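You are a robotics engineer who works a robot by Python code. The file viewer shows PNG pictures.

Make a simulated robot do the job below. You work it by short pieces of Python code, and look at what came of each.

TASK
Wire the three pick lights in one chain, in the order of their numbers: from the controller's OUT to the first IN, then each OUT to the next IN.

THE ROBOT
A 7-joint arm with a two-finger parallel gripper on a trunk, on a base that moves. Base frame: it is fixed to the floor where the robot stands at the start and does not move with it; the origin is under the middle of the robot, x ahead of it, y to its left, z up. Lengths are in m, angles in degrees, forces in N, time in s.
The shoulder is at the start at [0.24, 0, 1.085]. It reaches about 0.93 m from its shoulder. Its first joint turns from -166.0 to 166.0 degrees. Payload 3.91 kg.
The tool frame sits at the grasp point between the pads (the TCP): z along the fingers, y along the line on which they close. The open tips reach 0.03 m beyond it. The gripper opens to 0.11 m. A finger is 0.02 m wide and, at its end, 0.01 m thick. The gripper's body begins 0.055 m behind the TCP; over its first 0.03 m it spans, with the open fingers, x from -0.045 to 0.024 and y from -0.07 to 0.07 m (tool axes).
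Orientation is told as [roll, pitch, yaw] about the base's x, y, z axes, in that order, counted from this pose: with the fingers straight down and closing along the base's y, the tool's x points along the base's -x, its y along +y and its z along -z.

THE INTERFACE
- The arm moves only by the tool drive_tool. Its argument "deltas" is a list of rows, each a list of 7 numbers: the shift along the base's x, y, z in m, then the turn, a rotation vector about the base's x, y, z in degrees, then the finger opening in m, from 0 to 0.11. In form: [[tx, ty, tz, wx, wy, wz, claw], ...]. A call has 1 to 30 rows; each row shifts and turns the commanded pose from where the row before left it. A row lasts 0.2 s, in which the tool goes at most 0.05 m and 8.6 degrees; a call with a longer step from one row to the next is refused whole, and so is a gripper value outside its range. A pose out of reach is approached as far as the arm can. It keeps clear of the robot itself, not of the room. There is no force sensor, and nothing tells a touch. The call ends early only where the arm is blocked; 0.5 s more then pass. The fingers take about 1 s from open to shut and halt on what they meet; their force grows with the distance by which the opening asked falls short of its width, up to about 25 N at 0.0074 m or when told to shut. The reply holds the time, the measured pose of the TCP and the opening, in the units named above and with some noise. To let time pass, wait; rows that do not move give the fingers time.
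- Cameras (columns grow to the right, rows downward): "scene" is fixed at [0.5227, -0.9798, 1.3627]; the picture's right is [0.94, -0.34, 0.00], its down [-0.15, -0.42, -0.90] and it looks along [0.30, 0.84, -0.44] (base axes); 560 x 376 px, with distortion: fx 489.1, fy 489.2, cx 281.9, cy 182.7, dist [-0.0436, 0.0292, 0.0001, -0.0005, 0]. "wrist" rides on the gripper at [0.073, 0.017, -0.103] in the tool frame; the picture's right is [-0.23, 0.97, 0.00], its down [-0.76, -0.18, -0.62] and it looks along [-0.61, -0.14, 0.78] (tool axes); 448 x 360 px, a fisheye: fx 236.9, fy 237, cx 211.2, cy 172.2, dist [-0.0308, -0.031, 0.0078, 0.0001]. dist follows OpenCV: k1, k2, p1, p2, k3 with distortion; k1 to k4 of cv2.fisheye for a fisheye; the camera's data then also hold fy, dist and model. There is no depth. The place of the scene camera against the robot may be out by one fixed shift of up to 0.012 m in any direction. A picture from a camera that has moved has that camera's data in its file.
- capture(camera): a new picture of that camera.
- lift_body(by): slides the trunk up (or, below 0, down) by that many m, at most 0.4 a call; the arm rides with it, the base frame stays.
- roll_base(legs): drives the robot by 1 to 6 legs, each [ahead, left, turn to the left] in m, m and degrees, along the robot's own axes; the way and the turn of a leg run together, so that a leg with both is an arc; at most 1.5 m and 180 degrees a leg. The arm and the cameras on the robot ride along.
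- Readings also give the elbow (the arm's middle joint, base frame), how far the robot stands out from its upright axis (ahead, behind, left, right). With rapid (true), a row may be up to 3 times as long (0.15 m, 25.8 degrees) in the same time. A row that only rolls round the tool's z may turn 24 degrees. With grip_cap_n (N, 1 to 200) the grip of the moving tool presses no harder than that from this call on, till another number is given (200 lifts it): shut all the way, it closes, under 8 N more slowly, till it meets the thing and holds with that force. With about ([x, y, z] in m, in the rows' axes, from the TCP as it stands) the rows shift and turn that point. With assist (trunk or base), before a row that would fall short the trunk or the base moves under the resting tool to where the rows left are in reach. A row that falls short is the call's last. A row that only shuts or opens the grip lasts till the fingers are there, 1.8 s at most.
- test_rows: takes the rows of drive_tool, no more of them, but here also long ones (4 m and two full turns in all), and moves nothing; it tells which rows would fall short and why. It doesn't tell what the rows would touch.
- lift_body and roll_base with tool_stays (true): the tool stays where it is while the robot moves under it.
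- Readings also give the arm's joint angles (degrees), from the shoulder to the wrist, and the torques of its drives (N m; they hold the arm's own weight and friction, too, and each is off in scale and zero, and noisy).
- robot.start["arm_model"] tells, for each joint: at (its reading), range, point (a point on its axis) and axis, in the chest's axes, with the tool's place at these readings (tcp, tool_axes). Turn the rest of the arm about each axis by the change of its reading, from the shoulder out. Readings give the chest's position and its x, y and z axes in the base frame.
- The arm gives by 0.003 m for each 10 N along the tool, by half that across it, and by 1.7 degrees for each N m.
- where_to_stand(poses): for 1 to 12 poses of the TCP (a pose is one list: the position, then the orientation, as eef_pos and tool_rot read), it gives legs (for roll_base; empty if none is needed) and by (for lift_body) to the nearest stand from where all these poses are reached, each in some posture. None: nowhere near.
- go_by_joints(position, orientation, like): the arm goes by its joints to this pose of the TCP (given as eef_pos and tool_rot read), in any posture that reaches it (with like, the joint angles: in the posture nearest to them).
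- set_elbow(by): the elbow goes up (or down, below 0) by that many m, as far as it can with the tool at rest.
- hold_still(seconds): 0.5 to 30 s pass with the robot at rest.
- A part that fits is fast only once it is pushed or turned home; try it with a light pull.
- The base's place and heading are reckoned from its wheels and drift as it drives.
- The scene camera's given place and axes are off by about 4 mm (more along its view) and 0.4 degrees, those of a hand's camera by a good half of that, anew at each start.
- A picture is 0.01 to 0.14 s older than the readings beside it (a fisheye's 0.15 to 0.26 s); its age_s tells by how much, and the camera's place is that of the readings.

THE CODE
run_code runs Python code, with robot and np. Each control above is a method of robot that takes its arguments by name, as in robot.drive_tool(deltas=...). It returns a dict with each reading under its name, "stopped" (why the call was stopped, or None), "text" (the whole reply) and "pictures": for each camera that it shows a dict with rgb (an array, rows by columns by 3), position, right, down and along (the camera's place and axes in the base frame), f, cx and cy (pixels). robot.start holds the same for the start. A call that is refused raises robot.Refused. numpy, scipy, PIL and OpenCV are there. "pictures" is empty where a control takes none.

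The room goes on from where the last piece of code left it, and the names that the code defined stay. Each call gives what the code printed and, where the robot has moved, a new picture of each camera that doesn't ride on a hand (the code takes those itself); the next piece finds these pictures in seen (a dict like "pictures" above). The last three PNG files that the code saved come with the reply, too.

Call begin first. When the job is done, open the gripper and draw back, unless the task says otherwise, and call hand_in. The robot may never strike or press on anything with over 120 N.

Request:
begin()

```text
The code runs in /workdir/runs/start0.
time_s: 0.0
eef_pos: [0.4186, -0.3496, 1.0002]
tool_rot: [0.0, 0.0, -0.1]
gripper_width: 0.11
joint angles: [-2.4, 114.9, 83.6, 122.1, 65.5, 82.0, 60.7]
joint torques: [1.15, 8.84, -9.42, -4.15, 0.06, -0.07, -0.09]
elbow: [0.5664, -0.0198, 1.2382]
trunk travel left (down, up): [-0.6, 0.082]
robot x, y, heading: [0.0004, 0.0013, -0.1]
stands out: [0.644, 0.34, 0.34, 0.42]
chest position: [0.1391, -0.0002, 1.085]
chest axes: [[1.0, 0.0, 0.0], [0.0, 1.0, 0.0], [0.0, 0.0, 1.0]]
at 0 s; pictures: scene
```

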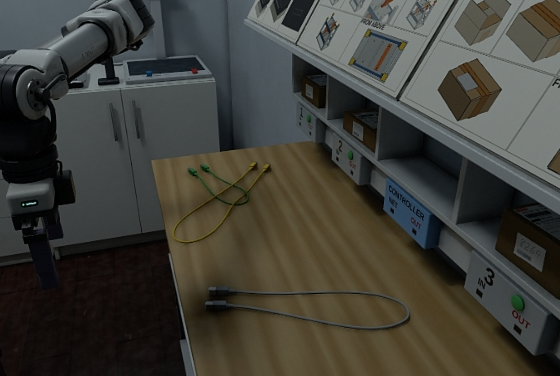

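```python
from PIL import Image
import cv2
print({k:v for k,v in robot.start.items() if k not in('pictures',)})
for k,p in robot.start['pictures'].items():
    print(k,{a:b for a,b in p.items() if a!='rgb'})
r=robot.capture(camera='wrist')
print(r['text'])
p=r['pictures']['wrist']
print({a:b for a,b in p.items() if a!='rgb'})
Image.fromarray(p['rgb']).resize((896,720),Image.LANCZOS).save('w.png')
s=robot.start['pictures']['scene']
Image.fromarray(s['rgb']).resize((1680,1128),Image.LANCZOS).save('s.png')
```

```text
{'stopped': None, 'text': 'time_s: 0.0\neef_pos: [0.4186, -0.3496, 1.0002]\ntool_rot: [0.0, 0.0, -0.1]\ngripper_width: 0.11\njoint angles: [-2.4, 114.9, 83.6, 122.1, 65.5, 82.0, 60.7]\njoint torques: [1.15, 8.84, -9.42, -4.15, 0.06, -0.07, -0.09]\nelbow: [0.5664, -0.0198, 1.2382]\ntrunk travel left (down, up): [-0.6, 0.082]\nrobot x, y, heading: [0.0004, 0.0013, -0.1]\nstands out: [0.644, 0.34, 0.34, 0.42]\nchest position: [0.1391, -0.0002, 1.085]\nchest axes: [[1.0, 0.0, 0.0], [0.0, 1.0, 0.0], [0.0, 0.0, 1.0]]', 'time_s': 0.0, 'eef_pos': [0.4186, -0.3496, 1.0002], 'tool_rot': [0.0, 0.0, -0.1], 'gripper_width': 0.11, 'joint angles': [-2.4, 114.9, 83.6, 122.1, 65.5, 82.0, 60.7], 'joint torques': [1.15, 8.84, -9.42, -4.15, 0.06, -0.07, -0.09], 'elbow': [0.5664, -0.0198, 1.2382], 'trunk travel left (down, up)': [-0.6, 0.082], 'robot x, y, heading': [0.0004, 0.0013, -0.1], 'stands out': [0.644, 0.34, 0.34, 0.42], 'chest position': [0.1391, -0.0002, 1.085], 'chest axes': [[1.0, 0.0, 0.0], [0.0, 1.0, 0.0], [0.0, 0.0, 1.0]], 'arm_model': {'at': [-2.41, 114.92, 83.6, 122.05, 65.51, 82.05, 60.67], 'range': [[-164.0, 164.0], [-66.0, 124.0], [-147.0, 147.0], [2.0, 147.0], [-164.0, 164.0], [-115.0, 115.0], [-172.0, 172.0]], 'point': [[0.1, 0.0, 0.1], [0.1, 0.0, 0.0], [0.1979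, 0.0041, 0.0455], [0.426, -0.0214, 0.1552], [0.3971, -0.1383, 0.1538], [0.2783, -0.3497, 0.1201], [0.2783, -0.3497, 0.0501]], 'axis': [[0.0, 0.0, -1.0], [0.042, -0.9991, 0.0], [0.9061, 0.0381, 0.4213], [0.423, -0.0938, -0.9013], [-0.4853, -0.8634, -0.1379], [0.8717, -0.49, 0.0001], [-0.0001, -0.0004, -1.0]], 'slides': [False, False, False, False, False, False, False], 'tcp': [0.2783, -0.3498, -0.0849], 'tool_axes': [[-1.0, 0.0001, 0.0001], [0.0001, 1.0, -0.0004], [-0.0001, -0.0004, -1.0]]}}
scene {'position': array([ 0.5227, -0.9798,  1.3627]), 'right': array([ 0.9406, -0.3396,  0.    ]), 'down': array([-0.15  , -0.4155, -0.8971]), 'along': array([ 0.3047,  0.8438, -0.4417]), 'f': 489.1, 'cx': 281.9, 'cy': 182.7, 'fy': 489.2, 'dist': array([-0.0436,  0.0292,  0.0001, -0.0005,  0.    ]), 'model': 'radial', 'age_s': 0.041}
wrist {'position': array([ 0.3447, -0.3321,  1.1024]), 'right': array([ 2.261e-01,  9.741e-01, -5.000e-04]), 'down': array([ 0.762 , -0.1765,  0.6231]), 'along': array([ 0.6069, -0.1413, -0.7821]), 'f': 236.9, 'cx': 211.2, 'cy': 172.2, 'fy': 237.0, 'dist': array([-0.0308, -0.031 ,  0.0078,  0.0001]), 'model': 'fisheye', 'age_s': 0.176}
taken
{'position': array([ 0.3447, -0.3321,  1.1024]), 'right': array([ 2.261e-01,  9.741e-01, -5.000e-04]), 'down': array([ 0.762 , -0.1765,  0.6231]), 'along': array([ 0.6069, -0.1413, -0.7821]), 'f': 236.9, 'cx': 211.2, 'cy': 172.2, 'fy': 237.0, 'dist': array([-0.0308, -0.031 ,  0.0078,  0.0001]), 'model': 'fisheye', 'age_s': 0.176}
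at 0 s; pictures: w.png, s.png
```

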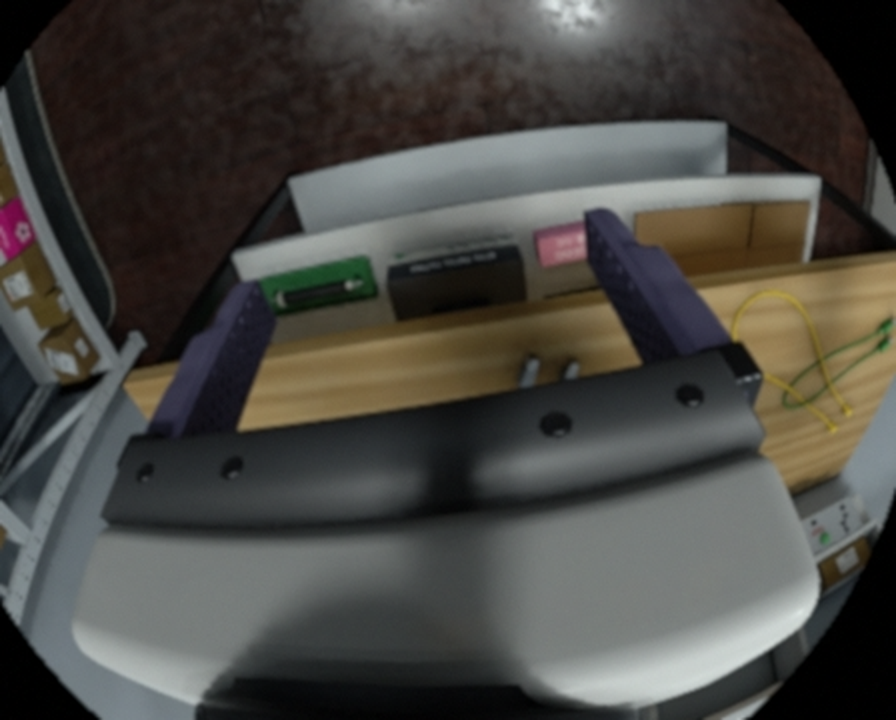

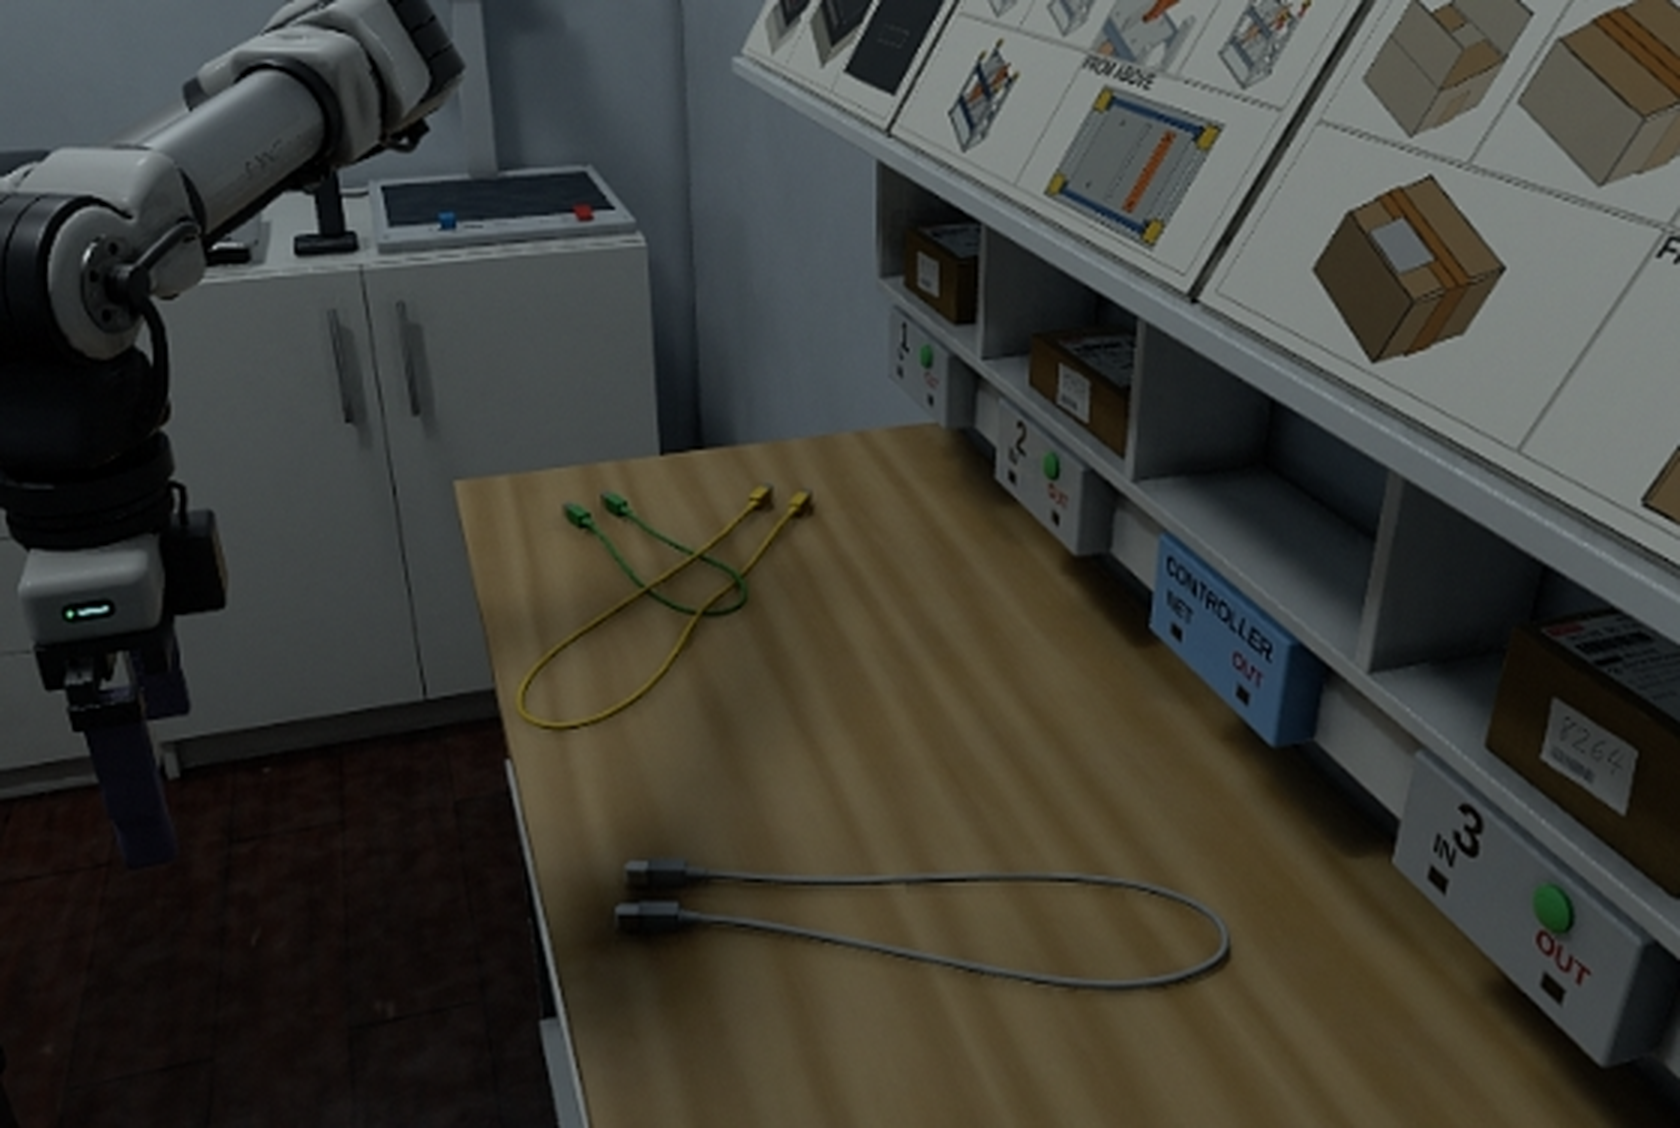

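```python
from scipy.spatial.transform import Rotation as Rot
import time
def K(p): return np.array([[p['f'],0,p['cx']],[0,p['fy'],p['cy']],[0,0,1.]])
def camR(p): return np.stack([p['right'],p['down'],p['along']],1)
def ray(p,u,v):
    pt=np.array([[[u,v]]],float)
    if p['model']=='fisheye':
        x=(u-p['cx'])/p['f']; y=(v-p['cy'])/p['fy']; td=np.hypot(x,y); k=p['dist']; t=td
        for _ in range(30):
            f=t*(1+k[0]*t**2+k[1]*t**4+k[2]*t**6+k[3]*t**8)-td
            df=1+3*k[0]*t**2+5*k[1]*t**4+7*k[2]*t**6+9*k[3]*t**8
            t-=f/df
        d=np.array([np.sin(t)*x/max(td,1e-9),np.sin(t)*y/max(td,1e-9),np.cos(t)])
    else:
        q=cv2.undistortPoints(pt,K(p),np.array(p['dist']))[0,0]; d=np.array([q[0],q[1],1])
    d=camR(p)@d
    return np.array(p['position']),d/np.linalg.norm(d)
def proj(p,X):
    X=np.atleast_2d(np.array(X,float)); c=(X-p['position'])@camR(p)
    if p['model']=='fisheye':
        r=np.hypot(c[:,0],c[:,1]); t=np.arctan2(r,c[:,2]); k=p['dist']
        td=t*(1+k[0]*t**2+k[1]*t**4+k[2]*t**6+k[3]*t**8)
        return np.stack([p['cx']+p['f']*td*c[:,0]/np.maximum(r,1e-12),p['cy']+p['fy']*td*c[:,1]/np.maximum(r,1e-12)],1)
    x=c[:,0]/c[:,2]; y=c[:,1]/c[:,2]; k=p['dist']; r2=x*x+y*y
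    s=1+k[0]*r2+k[1]*r2**2+k[4]*r2**3
    xd=x*s+2*k[2]*x*y+k[3]*(r2+2*x*x); yd=y*s+k[2]*(r2+2*y*y)+2*k[3]*x*y
    return np.stack([p['cx']+p['f']*xd,p['cy']+p['fy']*yd],1)
def tri(obs):
    A=np.zeros((3,3));b=np.zeros(3);rs=[]
    for p,u,v in obs:
        o,d=ray(p,u,v);M=np.eye(3)-np.outer(d,d);A+=M;b+=M@o;rs.append((o,M))
    X=np.linalg.solve(A,b)
    return X,[round(float(np.linalg.norm(M@(X-o))),4) for o,M in rs]
def onplane(p,u,v,ax,val):
    o,d=ray(p,u,v);return o+d*(val-o[ax])/d[ax]
np.set_printoptions(precision=4,suppress=True)
S0=s;W0=p
def f3(a): return (a+0.5)/3-0.5
def f2(a): return (a+0.5)/2-0.5
print(tri([(S0,f3(625),f3(916)),(W0,f2(533),f2(360))]))
print(tri([(S0,f3(633),f3(873)),(W0,f2(573),f2(364))]))
print(tri([(S0,f3(760),f3(495)),(W0,f2(848),f2(411))]))
print(tri([(S0,f3(577),f3(515)),(W0,f2(886),f2(325))]))
print(tri([(S0,f3(926),f3(356)),(W0,f2(824),f2(538))]))
```

```text
(array([ 0.6298, -0.2969,  0.7864]), [0.0007, 0.0007])
(array([ 0.6429, -0.26  ,  0.7871]), [0.0006, 0.0006])
(array([0.8777, 0.2461, 0.7885]), [0.0041, 0.0041])
(array([0.7046, 0.257 , 0.7891]), [0.0049, 0.0049])
(array([1.0193, 0.1831, 0.931 ]), [0.0039, 0.0039])
at 0 s; pictures: none, as the robot has not moved
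```

```python
for nm,(u,v) in dict(corner=(457,482),e2=(590,1127),e3=(510,755),far=(935,424)).items():
    print(nm,onplane(S0,f3(u),f3(v),2,0.778))
def plen(pts,z=0.781):
    P=np.array([onplane(S0,f3(u),f3(v),2,z) for u,v in pts]); return np.linalg.norm(np.diff(P,axis=0),axis=1).sum(),P
grey=[(627,873),(690,873),(800,879),(900,881),(1000,878),(1100,878),(1160,888),(1205,910),(1226,940),(1210,968),(1170,982),(1110,985),(1030,976),(900,952),(800,932),(690,916),(617,916)]
yel=[(768,488),(750,510),(700,552),(640,592),(580,630),(535,672),(520,705),(535,722),(570,724),(620,706),(665,668),(695,615),(740,575),(790,515),(806,495)]
grn=[(568,508),(590,528),(615,558),(650,594),(690,611),(725,610),(743,592),(735,575),(700,557),(660,537),(628,515),(606,497)]
for n,c in(('grey',grey),('yel',yel),('grn',grn)):
    L,P=plen(c);print(n,L,P[0],P[-1])
for x in (1.0,1.03,1.06):
  print(x)
  for n,(u,v) in dict(in1=(899,371),out1=(929,400),in2=(1012,477),out2=(1055,517),net=(1175,632),outc=(1242,694),in3=(1437,880),out3=(1552,988)).items():
    print(n,onplane(S0,f3(u),f3(v),0,x))
```

```text
corner [0.6119 0.4117 0.778 ]
e2 [ 0.5811 -0.438   0.778 ]
e3 [ 0.5919 -0.0908  0.778 ]
far [1.1217 0.3952 0.778 ]
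grey 0.7701605907265519 [ 0.6411 -0.2504  0.781 ] [ 0.6268 -0.288   0.781 ]
yel 0.9327131419311491 [0.8974 0.2852 0.781 ] [0.9272 0.2566 0.781 ]
grn 0.5590513954334332 [0.7043 0.305  0.781 ] [0.7435 0.318  0.781 ]
1.0
in1 [1.     0.2013 0.9172]
out1 [1.     0.1304 0.9139]
in2 [ 1.     -0.037   0.9088]
out2 [ 1.     -0.1102  0.9066]
net [ 1.     -0.2796  0.8992]
outc [ 1.     -0.3564  0.8973]
in3 [ 1.     -0.5324  0.8903]
out3 [ 1.     -0.6117  0.8879]
1.03
in1 [1.03   0.2756 0.8892]
out1 [1.03   0.2001 0.8857]
in2 [1.03   0.0223 0.8803]
out2 [ 1.03   -0.0556  0.8779]
net [ 1.03   -0.2356  0.8701]
outc [ 1.03   -0.3172  0.8681]
in3 [ 1.03   -0.5042  0.8606]
out3 [ 1.03   -0.5886  0.8581]
1.06
in1 [1.06   0.3498 0.8612]
out1 [1.06   0.2699 0.8575]
in2 [1.06   0.0815 0.8518]
out2 [ 1.06   -0.0009  0.8493]
net [ 1.06   -0.1916  0.841 ]
outc [ 1.06   -0.278   0.8388]
in3 [ 1.06   -0.4761  0.8309]
out3 [ 1.06   -0.5654  0.8282]
at 0 s; pictures: none, as the robot has not moved
```

```python
R0=np.diag([-1.,1,-1])
def Rof(rpy): return Rot.from_euler('xyz',rpy,degrees=True).as_matrix()@R0
def rpyof(R): return Rot.from_matrix(R@R0).as_euler('xyz',degrees=True)
ST={'last':robot.start,'grip':0.11}
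def upd(r):
    if 'eef_pos' in r: ST['last']=r
    return r
def cur():
    r=ST['last']; return np.array(r['eef_pos']),Rof(r['tool_rot'])
def brief(r=None):
    r=r or ST['last']
    print('t',r['time_s'],'pos',r['eef_pos'],'rot',r['tool_rot'],'w',r['gripper_width'],'stop',r['stopped'],'\n  q',r['joint angles'],'tau',r['joint torques'],'elbow',r['elbow'],'base',r['robot x, y, heading'],'chest z',r['chest position'][2])
def mkrows(dp,rv,g,step=0.03,rstep=6):
    n=int(max(1,np.ceil(np.linalg.norm(dp)/step),np.ceil(np.linalg.norm(rv)/rstep)))
    return [list(map(float,np.r_[dp/n,rv/n,g])) for _ in range(n)]
def drive(rows,**kw):
    for i in range(0,len(rows),30):
        r=upd(robot.drive_tool(deltas=rows[i:i+30],**kw))
        if r['stopped']: print('STOPPED',r['stopped']);break
    return r
def rowsto(pos,R=None,g=None,step=0.03,rstep=6):
    p0,Rc=cur()
    if R is None: R=Rc
    R=np.array(R,float)
    if R.shape==(3,): R=Rof(R)
    if g is not None: ST['grip']=g
    rv=Rot.from_matrix(R@Rc.T).as_rotvec(degrees=True)
    return mkrows(np.array(pos,float)-p0,rv,ST['grip'],step,rstep)
def goto(pos,R=None,g=None,step=0.03,rstep=6,**kw):
    return drive(rowsto(pos,R,g,step,rstep),**kw)
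def rel(dp,rv=(0,0,0),g=None,step=0.03,rstep=6,**kw):
    if g is not None: ST['grip']=g
    return drive(mkrows(np.array(dp,float),np.array(rv,float),ST['grip'],step,rstep),**kw)
def snap(cam='wrist'):
    r=robot.capture(camera=cam); p=r['pictures'][cam]; p['tcp'],p['R']=cur(); return p
def show(p,name,sc=2,box=None,flip=False,gam=1.0):
    a=p['rgb']
    if gam!=1: a=(255*(a/255.)**gam).astype(np.uint8)
    im=Image.fromarray(a)
    if box: im=im.crop(box)
    im=im.resize((im.width*sc,im.height*sc),Image.BICUBIC)
    if flip: im=im.rotate(180)
    im.save(name)
print(robot.test_rows(deltas=rowsto([0.72,-0.25,0.98],[0,-45,0]))['text'])
r=goto([0.72,-0.25,0.98],[0,-45,0]);print(r['text'])
W1=snap();show(W1,'w.png',3)
```

```text
every row is in reach
time_s: 2.9
eef_pos: [0.7209, -0.2509, 0.98]
tool_rot: [-0.2, -45.1, 0.2]
gripper_width: 0.11
joint angles: [-23.1, 110.3, 95.6, 119.9, 120.1, 82.4, 76.7]
joint torques: [1.04, 10.55, -10.32, -2.81, 0.94, 0.09, -0.06]
elbow: [0.5665, 0.1008, 1.2064]
joints allow a turn about the tool's z of: [100.0, -280.0]
trunk travel left (down, up): [-0.6, 0.082]
robot x, y, heading: [0.0004, 0.0013, -0.1]
stands out: [0.75, 0.34, 0.34, 0.34]
chest position: [0.139, -0.0002, 1.0845]
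chest axes: [[1.0, 0.0, 0.0001], [0.0, 1.0, 0.0], [-0.0001, 0.0, 1.0]]
at 3 s; pictures: scene, w.png
```

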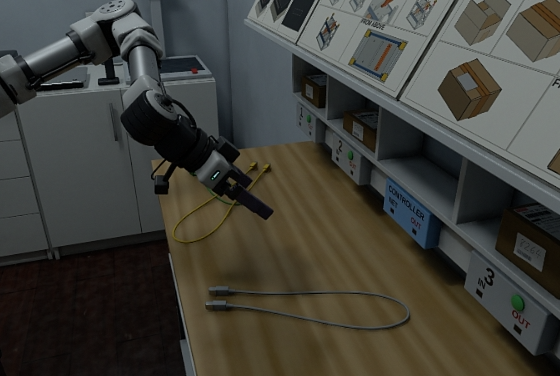

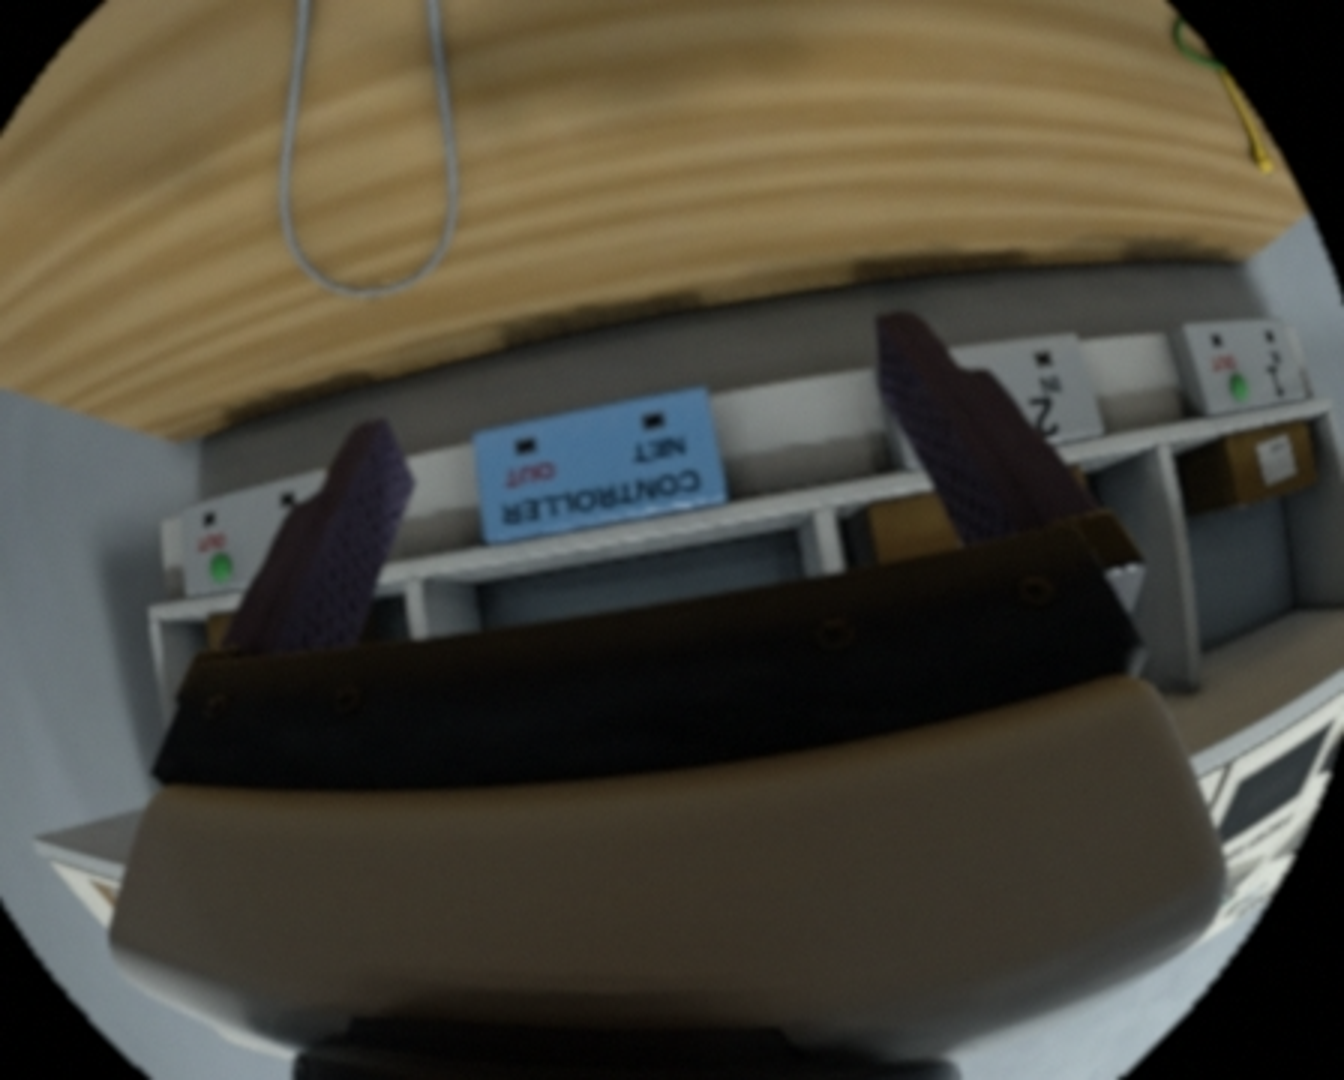

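```python
S1=seen['scene']
pairs=dict(in1=((899,371),(1270,336)),out1=((929,400),(1216,341)),in2=((1012,477),(1043,358)),net=((1175,632),(653,420)),outc=((1242,694),(525,445)),in3=((1437,880),(287,498)),out3=((1552,988),(209,519)),
 cTLb=((1151,628),(706,389)),cBR=((1274,745),(474,433)),cTL=((1160,535),(727,500)),cTR=((1287,645),(484,543)),board=((735,68),(1330,700)))
for n,(a,b) in pairs.items():
    print(n,tri([(S0,f3(a[0]),f3(a[1])),(W1,f3(b[0]),f3(b[1]))]))
show(S1,'s.png',6,(120,70,300,240),gam=0.6)
```

```text
in1 (array([1.0225, 0.2532, 0.8942]), [0.0034, 0.0034])
out1 (array([1.017 , 0.167 , 0.8958]), [0.0031, 0.0031])
in2 (array([ 1.0134, -0.0116,  0.8941]), [0.0023, 0.0023])
net (array([ 1.0054, -0.2716,  0.8932]), [0.0007, 0.0007])
outc (array([ 1.0037, -0.3515,  0.8929]), [0.0007, 0.0007])
in3 (array([ 1.0002, -0.5322,  0.891 ]), [0.0008, 0.0008])
out3 (array([ 0.9987, -0.6128,  0.8912]), [0.0015, 0.0015])
cTLb (array([ 1.0092, -0.2375,  0.8785]), [0.0002, 0.0002])
cBR (array([ 1.0062, -0.3849,  0.8771]), [0.0002, 0.0002])
cTL (array([ 1.0089, -0.2372,  0.9475]), [0.0003, 0.0003])
cTR (array([ 1.0031, -0.3865,  0.9472]), [0.0003, 0.0003])
board (array([0.8647, 0.1278, 1.1713]), [0.042, 0.042])
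at 3 s; pictures: s.png
```

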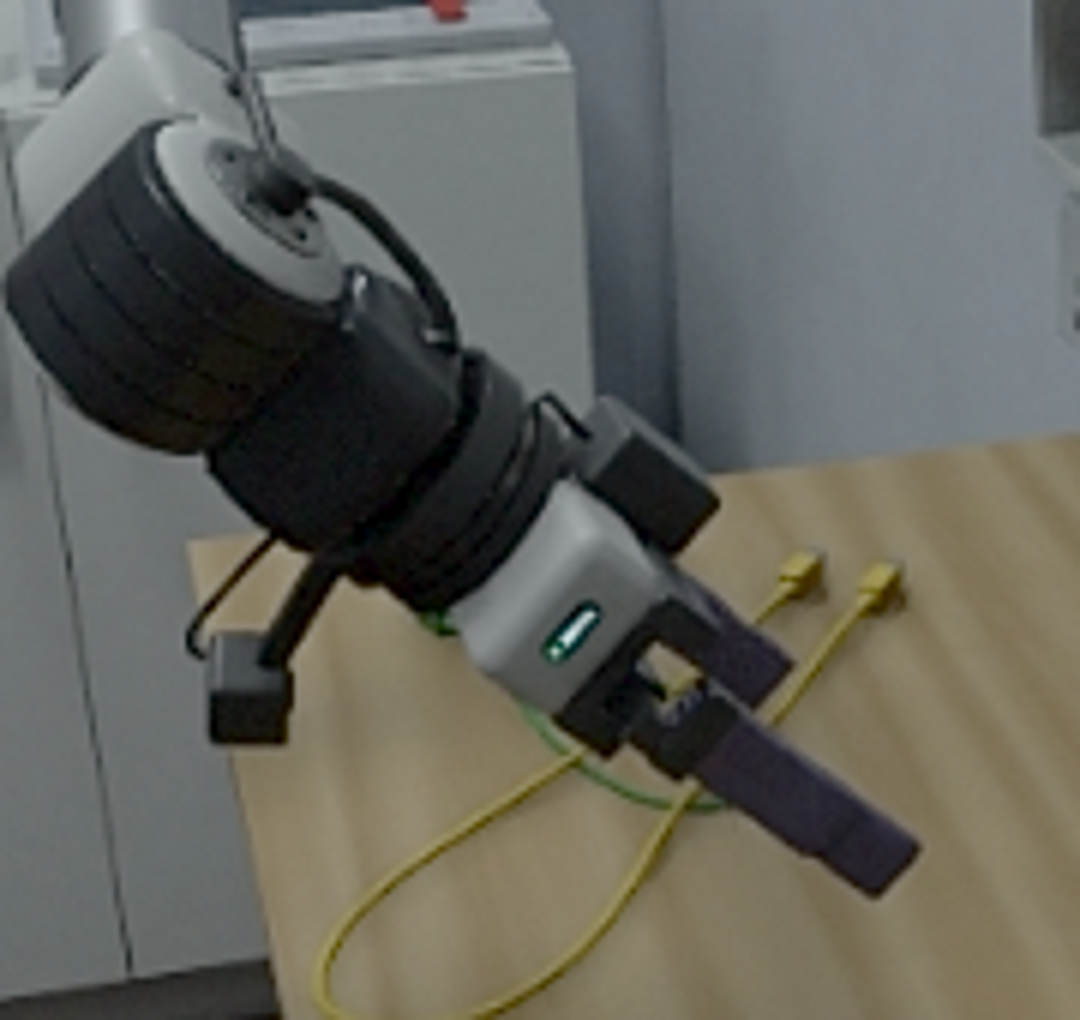

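```python
def line2(pa,A,pb,B):
    o1,d1=ray(pa,*A[0]);_,d2=ray(pa,*A[1]);n1=np.cross(d1,d2)
    o2,e1=ray(pb,*B[0]);_,e2=ray(pb,*B[1]);n2=np.cross(e1,e2)
    for y in(-0.6,-0.3,0,0.3):
        print(np.linalg.solve(np.array([n1,n2,[0,1,0]]),[n1@o1,n2@o2,y]))
line2(S0,[(f3(737),f3(76)),(f3(1679),f3(628))],W1,[(f3(37),f3(838)),(f3(1300),f3(695))])
for y in (0.25,0.3,0.35): print(onplane(S0,f3(735),f3(70),1,y))
for y in (-0.65,-0.7,-0.75): print(onplane(W1,f3(37),f3(838),1,y))
print('shelf corner',tri([(S0,f3(878),f3(285)),(W1,f3(1328),f3(405))]))
print(onplane(W1,f3(150),f3(608),2,0.955))
```

```text
[ 0.9044 -0.6     1.1407]
[ 0.9131 -0.3     1.1409]
[0.9218 0.     1.1412]
[0.9305 0.3    1.1415]
[0.8674 0.25   1.1824]
[0.8815 0.3    1.1751]
[0.8955 0.35   1.1677]
[ 0.8077 -0.65    1.0983]
[ 0.8332 -0.7     1.1102]
[ 0.8587 -0.75    1.1221]
shelf corner (array([1.0309, 0.3337, 0.9574]), [0.0019, 0.0019])
[ 0.9683 -0.6602  0.955 ]
at 3 s; pictures: none, as the robot has not moved
```

```python
r=goto([0.88,-0.335,0.915],[0,-45,-2]);brief()
robot.hold_still(seconds=0.5)
W2=snap();show(W2,'w.png',3,flip=True)
r=goto([0.945,-0.345,0.905],[0,-45,-2]);brief()
robot.hold_still(seconds=0.5)
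W3=snap();show(W3,'w2.png',3,flip=True)
u,v=proj(W3,[1.0037,-0.3515,0.8929])[0];print(u,v)
show(W3,'w3.png',14,(int(u)-30,int(v)-30,int(u)+30,int(v)+30),flip=True,gam=0.6)
```

```text
t 4.8 pos [0.8781, -0.3339, 0.9142] rot [0.2, -45.0, -1.9] w 0.11 stop None 
  q [-5.0, 99.1, 104.9, 80.8, 124.8, 68.0, 93.8] tau [1.12, 16.46, -10.74, -1.96, 1.04, -0.28, -0.13] elbow [0.5969, -0.0032, 1.1343] base [0.0004, 0.0013, -0.1] chest z 1.0854
t 6.4 pos [0.9464, -0.3456, 0.9045] rot [0.4, -44.9, -2.4] w 0.11 stop None 
  q [2.2, 95.2, 105.3, 60.3, 121.6, 60.6, 105.7] tau [1.29, 18.65, -8.68, -2.36, 0.95, -0.51, -0.13] elbow [0.5981, -0.0476, 1.1058] base [0.0004, 0.0013, -0.1] chest z 1.0854
215.04937192533205 158.307208024765
at 7 s; pictures: scene, w.png, w2.png, w3.png
```

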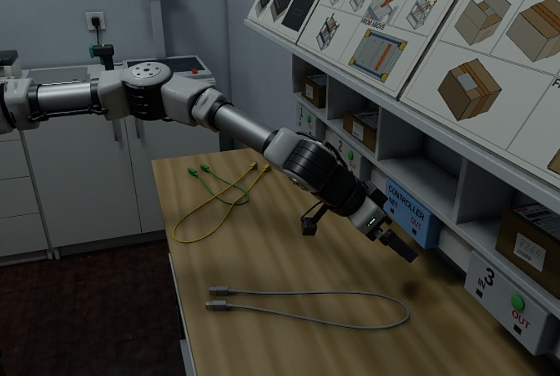

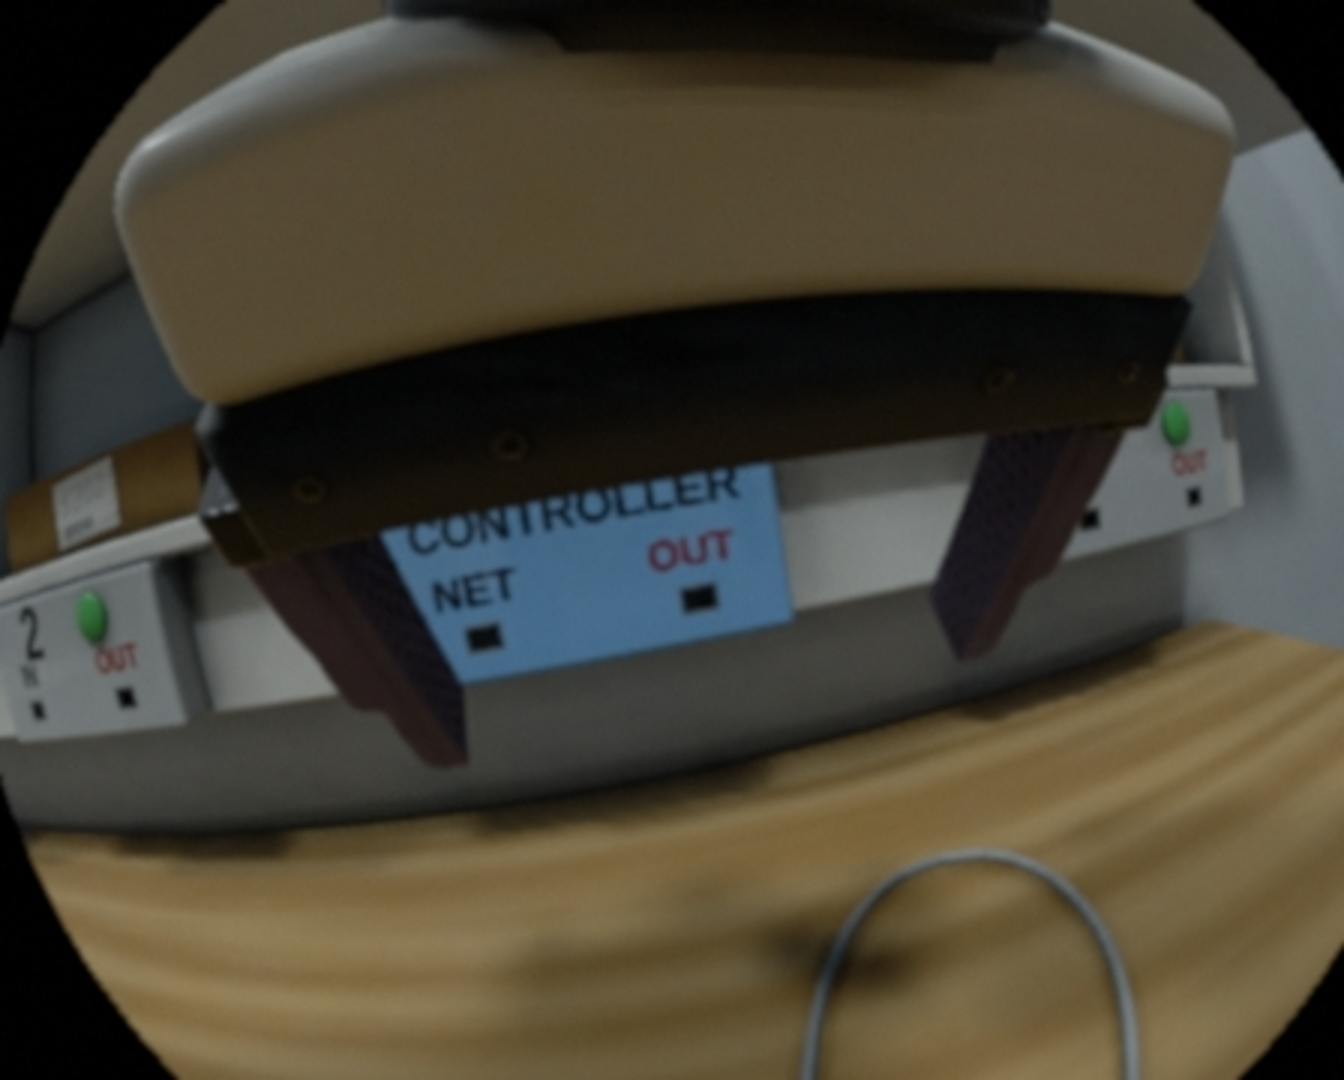

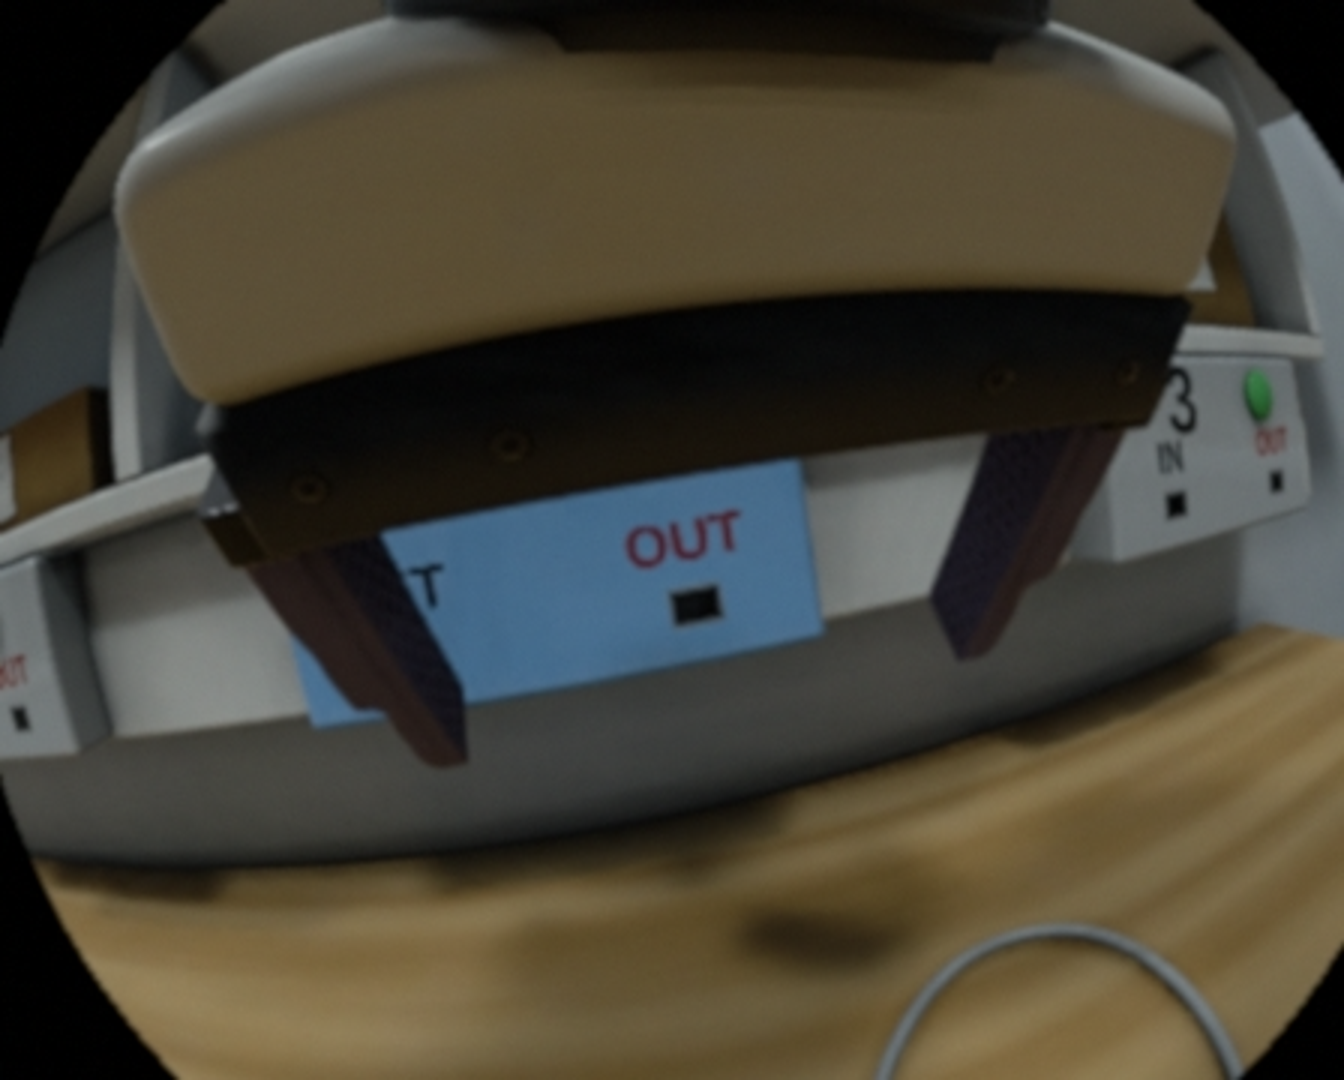

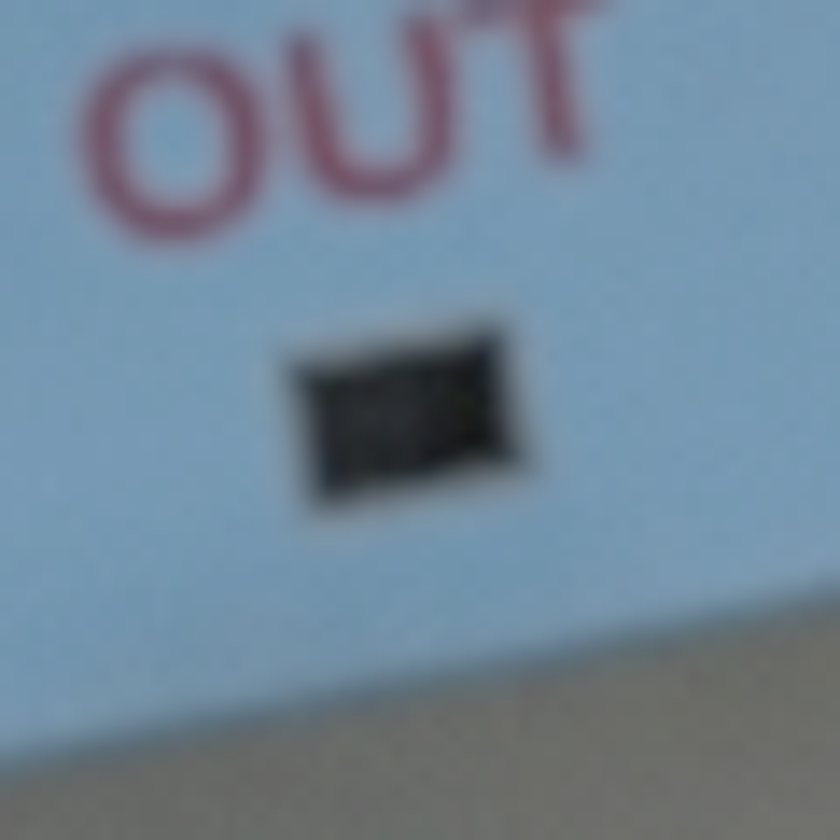

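```python
P=[];T=[];C=[];Q=[]
for i in range(8):
    r=upd(robot.hold_still(seconds=0.5));P.append(r['eef_pos']+r['tool_rot']);T.append(r['joint torques']);Q.append(r['joint angles'])
    rr=robot.capture(camera='wrist');p=rr['pictures']['wrist'];C.append(np.r_[p['position'],p['along']])
print(rr.keys())
print(np.array(P));print(np.array(C));print(np.array(T));print(np.array(Q))
for i in range(5):
    r=rel([0,0,0]);print(r['time_s'],r['eef_pos'],r['tool_rot'],r['joint angles'])
```

```text
dict_keys(['stopped', 'text', 'taken', 'pictures'])
[[  0.9464  -0.3456   0.9043   0.3    -45.      -2.4   ]
 [  0.9464  -0.3456   0.9043   0.3    -45.      -2.4   ]
 [  0.9464  -0.3456   0.9042   0.3    -45.      -2.4   ]
 [  0.9464  -0.3456   0.9043   0.3    -45.      -2.4   ]
 [  0.9464  -0.3456   0.9043   0.2    -45.      -2.4   ]
 [  0.9464  -0.3456   0.9043   0.2    -45.      -2.4   ]
 [  0.9464  -0.3456   0.9043   0.2    -45.      -2.4   ]
 [  0.9464  -0.3456   0.9043   0.2    -45.      -2.4   ]]
[[ 0.8227 -0.3232  0.9263  0.9759 -0.1788 -0.1248]
 [ 0.8227 -0.3233  0.9263  0.9759 -0.1788 -0.1249]
 [ 0.8227 -0.3232  0.9263  0.9759 -0.1788 -0.1249]
 [ 0.8227 -0.3232  0.9263  0.9759 -0.1788 -0.1249]
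 [ 0.8227 -0.3232  0.9263  0.9759 -0.1788 -0.1249]
 [ 0.8227 -0.3233  0.9263  0.9759 -0.1788 -0.1249]
 [ 0.8227 -0.3233  0.9263  0.9759 -0.1788 -0.1249]
 [ 0.8227 -0.3233  0.9263  0.9759 -0.1788 -0.1249]]
[[ 1.48 17.82 -8.91 -2.62  0.87 -0.36 -0.15]
 [ 1.15 18.32 -9.27 -2.49  0.9  -0.4  -0.12]
 [ 1.41 17.9  -8.97 -2.77  0.87 -0.42 -0.11]
 [ 1.29 18.18 -9.21 -2.77  0.9  -0.4  -0.16]
 [ 1.47 17.99 -8.94 -2.71  0.87 -0.4  -0.12]
 [ 1.13 18.25 -9.11 -2.74  0.84 -0.39 -0.08]
 [ 1.21 18.01 -8.94 -2.86  0.87 -0.44 -0.1 ]
 [ 1.04 18.19 -8.9  -2.86  0.89 -0.39 -0.07]]
[[  2.1  95.2 105.4  60.5 121.7  60.5 105.6]
 [  2.1  95.2 105.4  60.5 121.7  60.5 105.6]
 [  2.1  95.2 105.4  60.5 121.7  60.5 105.6]
 [  2.1  95.2 105.4  60.5 121.7  60.5 105.6]
 [  2.1  95.2 105.4  60.5 121.7  60.5 105.6]
 [  2.1  95.2 105.4  60.5 121.7  60.5 105.6]
 [  2.1  95.2 105.4  60.5 121.7  60.5 105.6]
 [  2.1  95.2 105.4  60.5 121.7  60.5 105.6]]
11.3 [0.9464, -0.3456, 0.9043] [0.3, -45.0, -2.4] [2.1, 95.2, 105.4, 60.5, 121.7, 60.5, 105.6]
11.6 [0.9464, -0.3456, 0.9043] [0.3, -45.0, -2.4] [2.1, 95.2, 105.4, 60.5, 121.7, 60.5, 105.6]
11.9 [0.9464, -0.3456, 0.9043] [0.2, -45.0, -2.4] [2.1, 95.2, 105.4, 60.5, 121.7, 60.5, 105.6]
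12.2 [0.9464, -0.3456, 0.9042] [0.3, -45.0, -2.4] [2.1, 95.2, 105.4, 60.5, 121.7, 60.5, 105.6]
12.5 [0.9464, -0.3456, 0.9043] [0.2, -45.0, -2.4] [2.1, 95.2, 105.4, 60.5, 121.7, 60.5, 105.6]
at 13 s; pictures: scene
```

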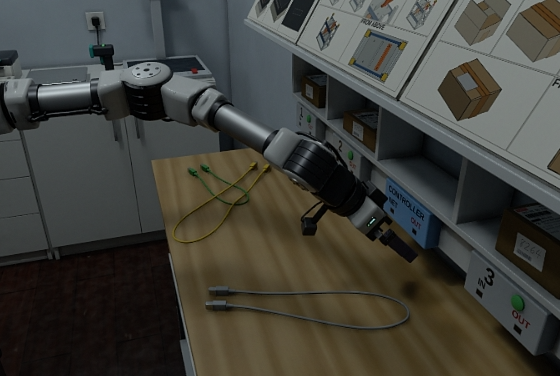

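```python
p0,_=cur()
for ax in (1,2,0):
    tot=np.zeros(3)
    for sgn in [1]*5+[-1]*10+[1]*5:
        d=np.zeros(3);d[ax]=0.0005*sgn;tot+=d
        r=rel(d);print(ax,(tot*1000).round(1),((np.array(r['eef_pos'])-p0)*1000).round(1),r['tool_rot'],r['time_s'])
```

```text
1 [0.  0.5 0. ] [-1.4  1.6  0. ] [0.2, -45.0, -2.4] 13.1
1 [0. 1. 0.] [-1.4  1.4  0. ] [0.3, -45.0, -2.4] 13.3
1 [0.  1.5 0. ] [-1.3  2.   0.9] [0.2, -45.0, -2.4] 14.0
1 [0. 2. 0.] [-1.6  4.   1.5] [0.3, -45.0, -2.4] 14.4
1 [0.  2.5 0. ] [-1.5  2.5  2.1] [0.2, -45.0, -2.4] 15.0
1 [0. 2. 0.] [-1.5  2.5  0.8] [0.3, -45.0, -2.4] 15.4
1 [0.  1.5 0. ] [-1.7  1.8  2.4] [0.2, -45.0, -2.4] 16.0
1 [0. 1. 0.] [-1.8  1.1  0.5] [0.3, -45.0, -2.4] 16.6
1 [0.  0.5 0. ] [-2.2  0.8  0.5] [0.3, -45.0, -2.4] 17.1
1 [0. 0. 0.] [-1.1  0.4  0.5] [0.2, -45.0, -2.4] 17.5
1 [ 0.  -0.5  0. ] [-1.3 -1.6  1. ] [0.3, -45.0, -2.4] 18.0
1 [ 0. -1.  0.] [-1.2 -1.3  1. ] [0.2, -45.0, -2.4] 18.2
1 [ 0.  -1.5  0. ] [-1.2 -1.3  1. ] [0.2, -45.0, -2.4] 18.5
1 [ 0. -2.  0.] [-1.7 -2.5  2.6] [0.3, -45.0, -2.4] 19.0
1 [ 0.  -2.5  0. ] [-1.9 -2.1  1.6] [0.3, -45.0, -2.4] 19.5
1 [ 0. -2.  0.] [-1.2 -1.4  1.3] [0.3, -45.0, -2.4] 19.8
1 [ 0.  -1.5  0. ] [-1.3 -1.4  1.4] [0.3, -45.0, -2.4] 20.1
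1 [ 0. -1.  0.] [-1.6 -0.4  1.5] [0.3, -45.0, -2.4] 20.8
1 [ 0.  -0.5  0. ] [-1.6 -0.5  1.6] [0.2, -45.0, -2.4] 21.1
1 [0. 0. 0.] [-0.9  0.3  1.7] [0.2, -45.0, -2.4] 21.6
2 [0.  0.  0.5] [-1.   0.2  1.7] [0.2, -45.0, -2.4] 21.8
2 [0. 0. 1.] [-1.1 -0.3  2. ] [0.2, -45.0, -2.4] 22.3
2 [0.  0.  1.5] [-1.2  1.4  3.3] [0.2, -45.0, -2.4] 22.9
2 [0. 0. 2.] [-0.6  0.1  4.1] [0.2, -45.0, -2.4] 23.2
2 [0.  0.  2.5] [-0.9  0.   4. ] [0.2, -45.0, -2.4] 23.9
2 [0. 0. 2.] [-1.   0.5  4.3] [0.2, -45.0, -2.4] 24.2
2 [0.  0.  1.5] [-1.   0.5  4.4] [0.2, -45.0, -2.4] 24.5
2 [0. 0. 1.] [-1.   0.5  4.4] [0.2, -45.0, -2.4] 24.8
2 [0.  0.  0.5] [-1.4  0.2  3.2] [0.3, -45.0, -2.4] 25.3
2 [0. 0. 0.] [-1.4  0.2  3.3] [0.3, -45.0, -2.4] 25.5
2 [ 0.   0.  -0.5] [-0.4 -0.1 -0.4] [0.3, -45.0, -2.4] 26.2
2 [ 0.  0. -1.] [-0.3 -0.1 -0.4] [0.3, -45.0, -2.4] 26.5
2 [ 0.   0.  -1.5] [-0.3 -0.1 -0.4] [0.3, -45.0, -2.4] 26.8
2 [ 0.  0. -2.] [-1.3 -0.5 -0.7] [0.3, -45.0, -2.4] 27.4
2 [ 0.   0.  -2.5] [-1.3 -0.3 -0.6] [0.3, -45.0, -2.4] 27.6
2 [ 0.  0. -2.] [-0.1  0.8 -1. ] [0.2, -45.0, -2.4] 28.2
2 [ 0.   0.  -1.5] [-0.1  0.   0.7] [0.2, -45.0, -2.4] 28.7
2 [ 0.  0. -1.] [-0.1  0.   0.7] [0.2, -45.0, -2.4] 28.9
2 [ 0.   0.  -0.5] [-0.1  0.   0.6] [0.2, -45.0, -2.4] 29.2
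2 [0. 0. 0.] [-0.1  0.   0.6] [0.3, -45.0, -2.4] 29.5
0 [0.5 0.  0. ] [-0.1  0.   0.6] [0.3, -45.0, -2.4] 29.8
0 [1. 0. 0.] [0.1 0.5 1.2] [0.3, -45.0, -2.4] 30.3
0 [1.5 0.  0. ] [0.  0.4 1.3] [0.2, -45.0, -2.4] 30.6
0 [2. 0. 0.] [ 0.5  0.8 -0.3] [0.3, -45.0, -2.4] 31.1
0 [2.5 0.  0. ] [2.4 1.3 0. ] [0.3, -45.0, -2.4] 31.5
0 [2. 0. 0.] [1.6 0.5 1.7] [0.3, -45.0, -2.4] 32.2
0 [1.5 0.  0. ] [1.1 0.1 0.4] [0.2, -45.0, -2.4] 32.7
0 [1. 0. 0.] [1.2 0.2 0.4] [0.3, -45.0, -2.4] 33.0
0 [0.5 0.  0. ] [1.2 0.3 0.5] [0.3, -45.0, -2.4] 33.3
0 [0. 0. 0.] [1.2 0.2 0.4] [0.3, -45.0, -2.4] 33.6
0 [-0.5  0.   0. ] [1.2 0.2 0.4] [0.3, -45.0, -2.4] 33.9
0 [-1.  0.  0.] [-0.4  2.   2. ] [0.2, -45.0, -2.4] 34.4
0 [-1.5  0.   0. ] [-2.8  1.5  1.7] [0.3, -45.0, -2.4] 35.0
0 [-2.  0.  0.] [-2.8  1.5  1.7] [0.3, -45.0, -2.4] 35.4
0 [-2.5  0.   0. ] [-2.6  1.5  1. ] [0.3, -45.0, -2.4] 35.9
0 [-2.  0.  0.] [-2.6  1.4  0.9] [0.3, -45.0, -2.4] 36.1
0 [-1.5  0.   0. ] [-0.9  0.3  0.5] [0.3, -45.0, -2.4] 36.7
0 [-1.  0.  0.] [-1.   0.4  0.6] [0.3, -45.0, -2.4] 36.9
0 [-0.5  0.   0. ] [-2.7  1.1  1.4] [0.2, -45.0, -2.4] 37.5
0 [0. 0. 0.] [-2.   0.2  1.6] [0.2, -45.0, -2.4] 38.0
at 38 s; pictures: scene
```

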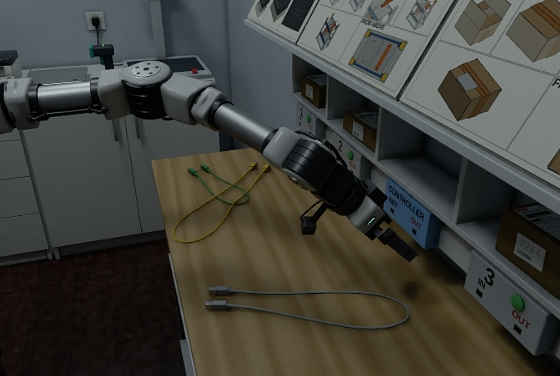

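```python
def gray(p): return p['rgb'].astype(np.float32).mean(2)
def track(pa,pb,u,v,h=22):
    a=gray(pa);b=gray(pb);u=int(u);v=int(v)
    t=a[v-h:v+h,u-h:u+h]
    W=np.array([[1,0,u-h],[0,1,v-h]],np.float32)
    cc,W=cv2.findTransformECC(t,b,W,cv2.MOTION_TRANSLATION,(3,100,1e-6),None,1)
    return W[:,2]-[u-h,v-h]
robot.hold_still(seconds=0.5)
A=snap();X=np.array([1.0037,-0.3515,0.8929]);u,v=proj(A,X)[0];p0,_=cur()
tot=np.zeros(3)
for ax,sg in [(1,1)]*5+[(1,-1)]*5+[(2,1)]*5+[(2,-1)]*5:
    d=np.zeros(3);d[ax]=0.0005*sg;tot+=d
    r=rel(d);r=upd(robot.hold_still(seconds=0.5));B=snap()
    sh=track(A,B,u,v+8)
    Y=onplane(A,u+sh[0],v+sh[1],0,X[0]); 
    print((tot*1000).round(1),'read',((np.array(r['eef_pos'])-p0)*1000).round(1),'seen',(-(Y-X)*1000).round(2)[1:],r['tool_rot'],r['joint angles'],r['chest position'])
```

```text
[0.  0.5 0. ] read [ 0.   1.5 -0.7] seen [ 1.34 -1.06] [0.3, -45.0, -2.4] [1.7, 95.5, 105.5, 61.3, 121.7, 60.6, 105.2] [0.1391, -0.0002, 1.0853]
[0. 1. 0.] read [ 0.   1.5 -0.7] seen [ 1.22 -1.03] [0.3, -45.0, -2.4] [1.7, 95.5, 105.5, 61.3, 121.7, 60.6, 105.2] [0.1391, -0.0002, 1.0853]
[0.  1.5 0. ] read [ 0.3  2.1 -1. ] seen [ 2.17 -0.93] [0.3, -45.0, -2.4] [1.5, 95.5, 105.5, 61.4, 121.7, 60.6, 105.2] [0.1391, -0.0002, 1.0853]
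[0. 2. 0.] read [ 0.3  2.1 -1. ] seen [ 2.16 -0.96] [0.3, -45.0, -2.4] [1.5, 95.5, 105.5, 61.4, 121.7, 60.6, 105.2] [0.1391, -0.0002, 1.0853]
[0.  2.5 0. ] read [ 0.3  2.1 -1. ] seen [ 2.16 -0.92] [0.3, -45.0, -2.4] [1.5, 95.5, 105.5, 61.4, 121.7, 60.6, 105.2] [0.1391, -0.0002, 1.0853]
[0. 2. 0.] read [ 0.3  2.1 -1. ] seen [ 2.2  -0.95] [0.3, -45.0, -2.4] [1.5, 95.5, 105.5, 61.4, 121.7, 60.6, 105.2] [0.1391, -0.0002, 1.0853]
[0.  1.5 0. ] read [ 0.7  2.  -0.8] seen [0.89 0.13] [0.2, -45.0, -2.4] [1.8, 95.5, 105.5, 61.0, 121.5, 60.6, 105.4] [0.1391, -0.0002, 1.0853]
[0. 1. 0.] read [ 0.7  2.1 -0.8] seen [0.99 0.12] [0.3, -45.0, -2.4] [1.8, 95.5, 105.5, 61.0, 121.5, 60.6, 105.4] [0.1391, -0.0002, 1.0853]
[0.  0.5 0. ] read [1.  0.2 0.6] seen [-0.    0.08] [0.2, -45.0, -2.4] [1.9, 95.5, 105.5, 60.9, 121.5, 60.6, 105.4] [0.1391, -0.0002, 1.0853]
[0. 0. 0.] read [1.  0.2 0.6] seen [-0.    0.09] [0.3, -45.0, -2.4] [1.9, 95.5, 105.5, 60.9, 121.5, 60.6, 105.4] [0.1391, -0.0002, 1.0853]
[0.  0.  0.5] read [1.  0.2 0.6] seen [-0.02  0.09] [0.2, -45.0, -2.4] [1.9, 95.5, 105.5, 60.9, 121.5, 60.6, 105.4] [0.1391, -0.0002, 1.0853]
[0. 0. 1.] read [1.  0.2 0.6] seen [0.02 0.07] [0.3, -45.0, -2.4] [1.9, 95.5, 105.5, 60.9, 121.5, 60.6, 105.4] [0.1391, -0.0002, 1.0853]
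[0.  0.  1.5] read [1.2 1.7 1.5] seen [-0.04  1.12] [0.3, -45.0, -2.4] [1.9, 95.6, 105.4, 60.9, 121.5, 60.7, 105.5] [0.1391, -0.0002, 1.0853]
[0. 0. 2.] read [2.4 0.5 1.5] seen [-0.08  2.13] [0.2, -45.0, -2.4] [1.9, 95.6, 105.4, 60.9, 121.4, 60.7, 105.5] [0.1391, -0.0002, 1.0853]
[0.  0.  2.5] read [2.4 0.5 1.5] seen [-0.08  2.12] [0.3, -45.0, -2.4] [1.9, 95.6, 105.4, 60.9, 121.4, 60.7, 105.5] [0.1391, -0.0002, 1.0853]
[0. 0. 2.] read [2.4 0.5 1.5] seen [-0.09  2.09] [0.2, -45.0, -2.4] [1.9, 95.6, 105.4, 60.9, 121.4, 60.7, 105.5] [0.1391, -0.0002, 1.0853]
[0.  0.  1.5] read [2.4 0.5 1.5] seen [-0.08  2.1 ] [0.2, -45.0, -2.4] [1.9, 95.6, 105.4, 60.9, 121.4, 60.7, 105.5] [0.1391, -0.0002, 1.0853]
[0. 0. 1.] read [0.  0.6 1.3] seen [-0.06  1.09] [0.3, -45.0, -2.4] [1.9, 95.6, 105.4, 60.9, 121.5, 60.7, 105.5] [0.1391, -0.0002, 1.0853]
[0.  0.  0.5] read [1.6 1.1 0.5] seen [-0.09  0.08] [0.3, -45.0, -2.4] [1.9, 95.5, 105.5, 60.9, 121.5, 60.6, 105.4] [0.1391, -0.0002, 1.0853]
[0. 0. 0.] read [ 0.1  2.2 -0.2] seen [ 0.14 -0.01] [0.3, -45.0, -2.4] [1.8, 95.6, 105.5, 61.3, 121.6, 60.7, 105.2] [0.1391, -0.0002, 1.0853]
at 56 s; pictures: scene
```

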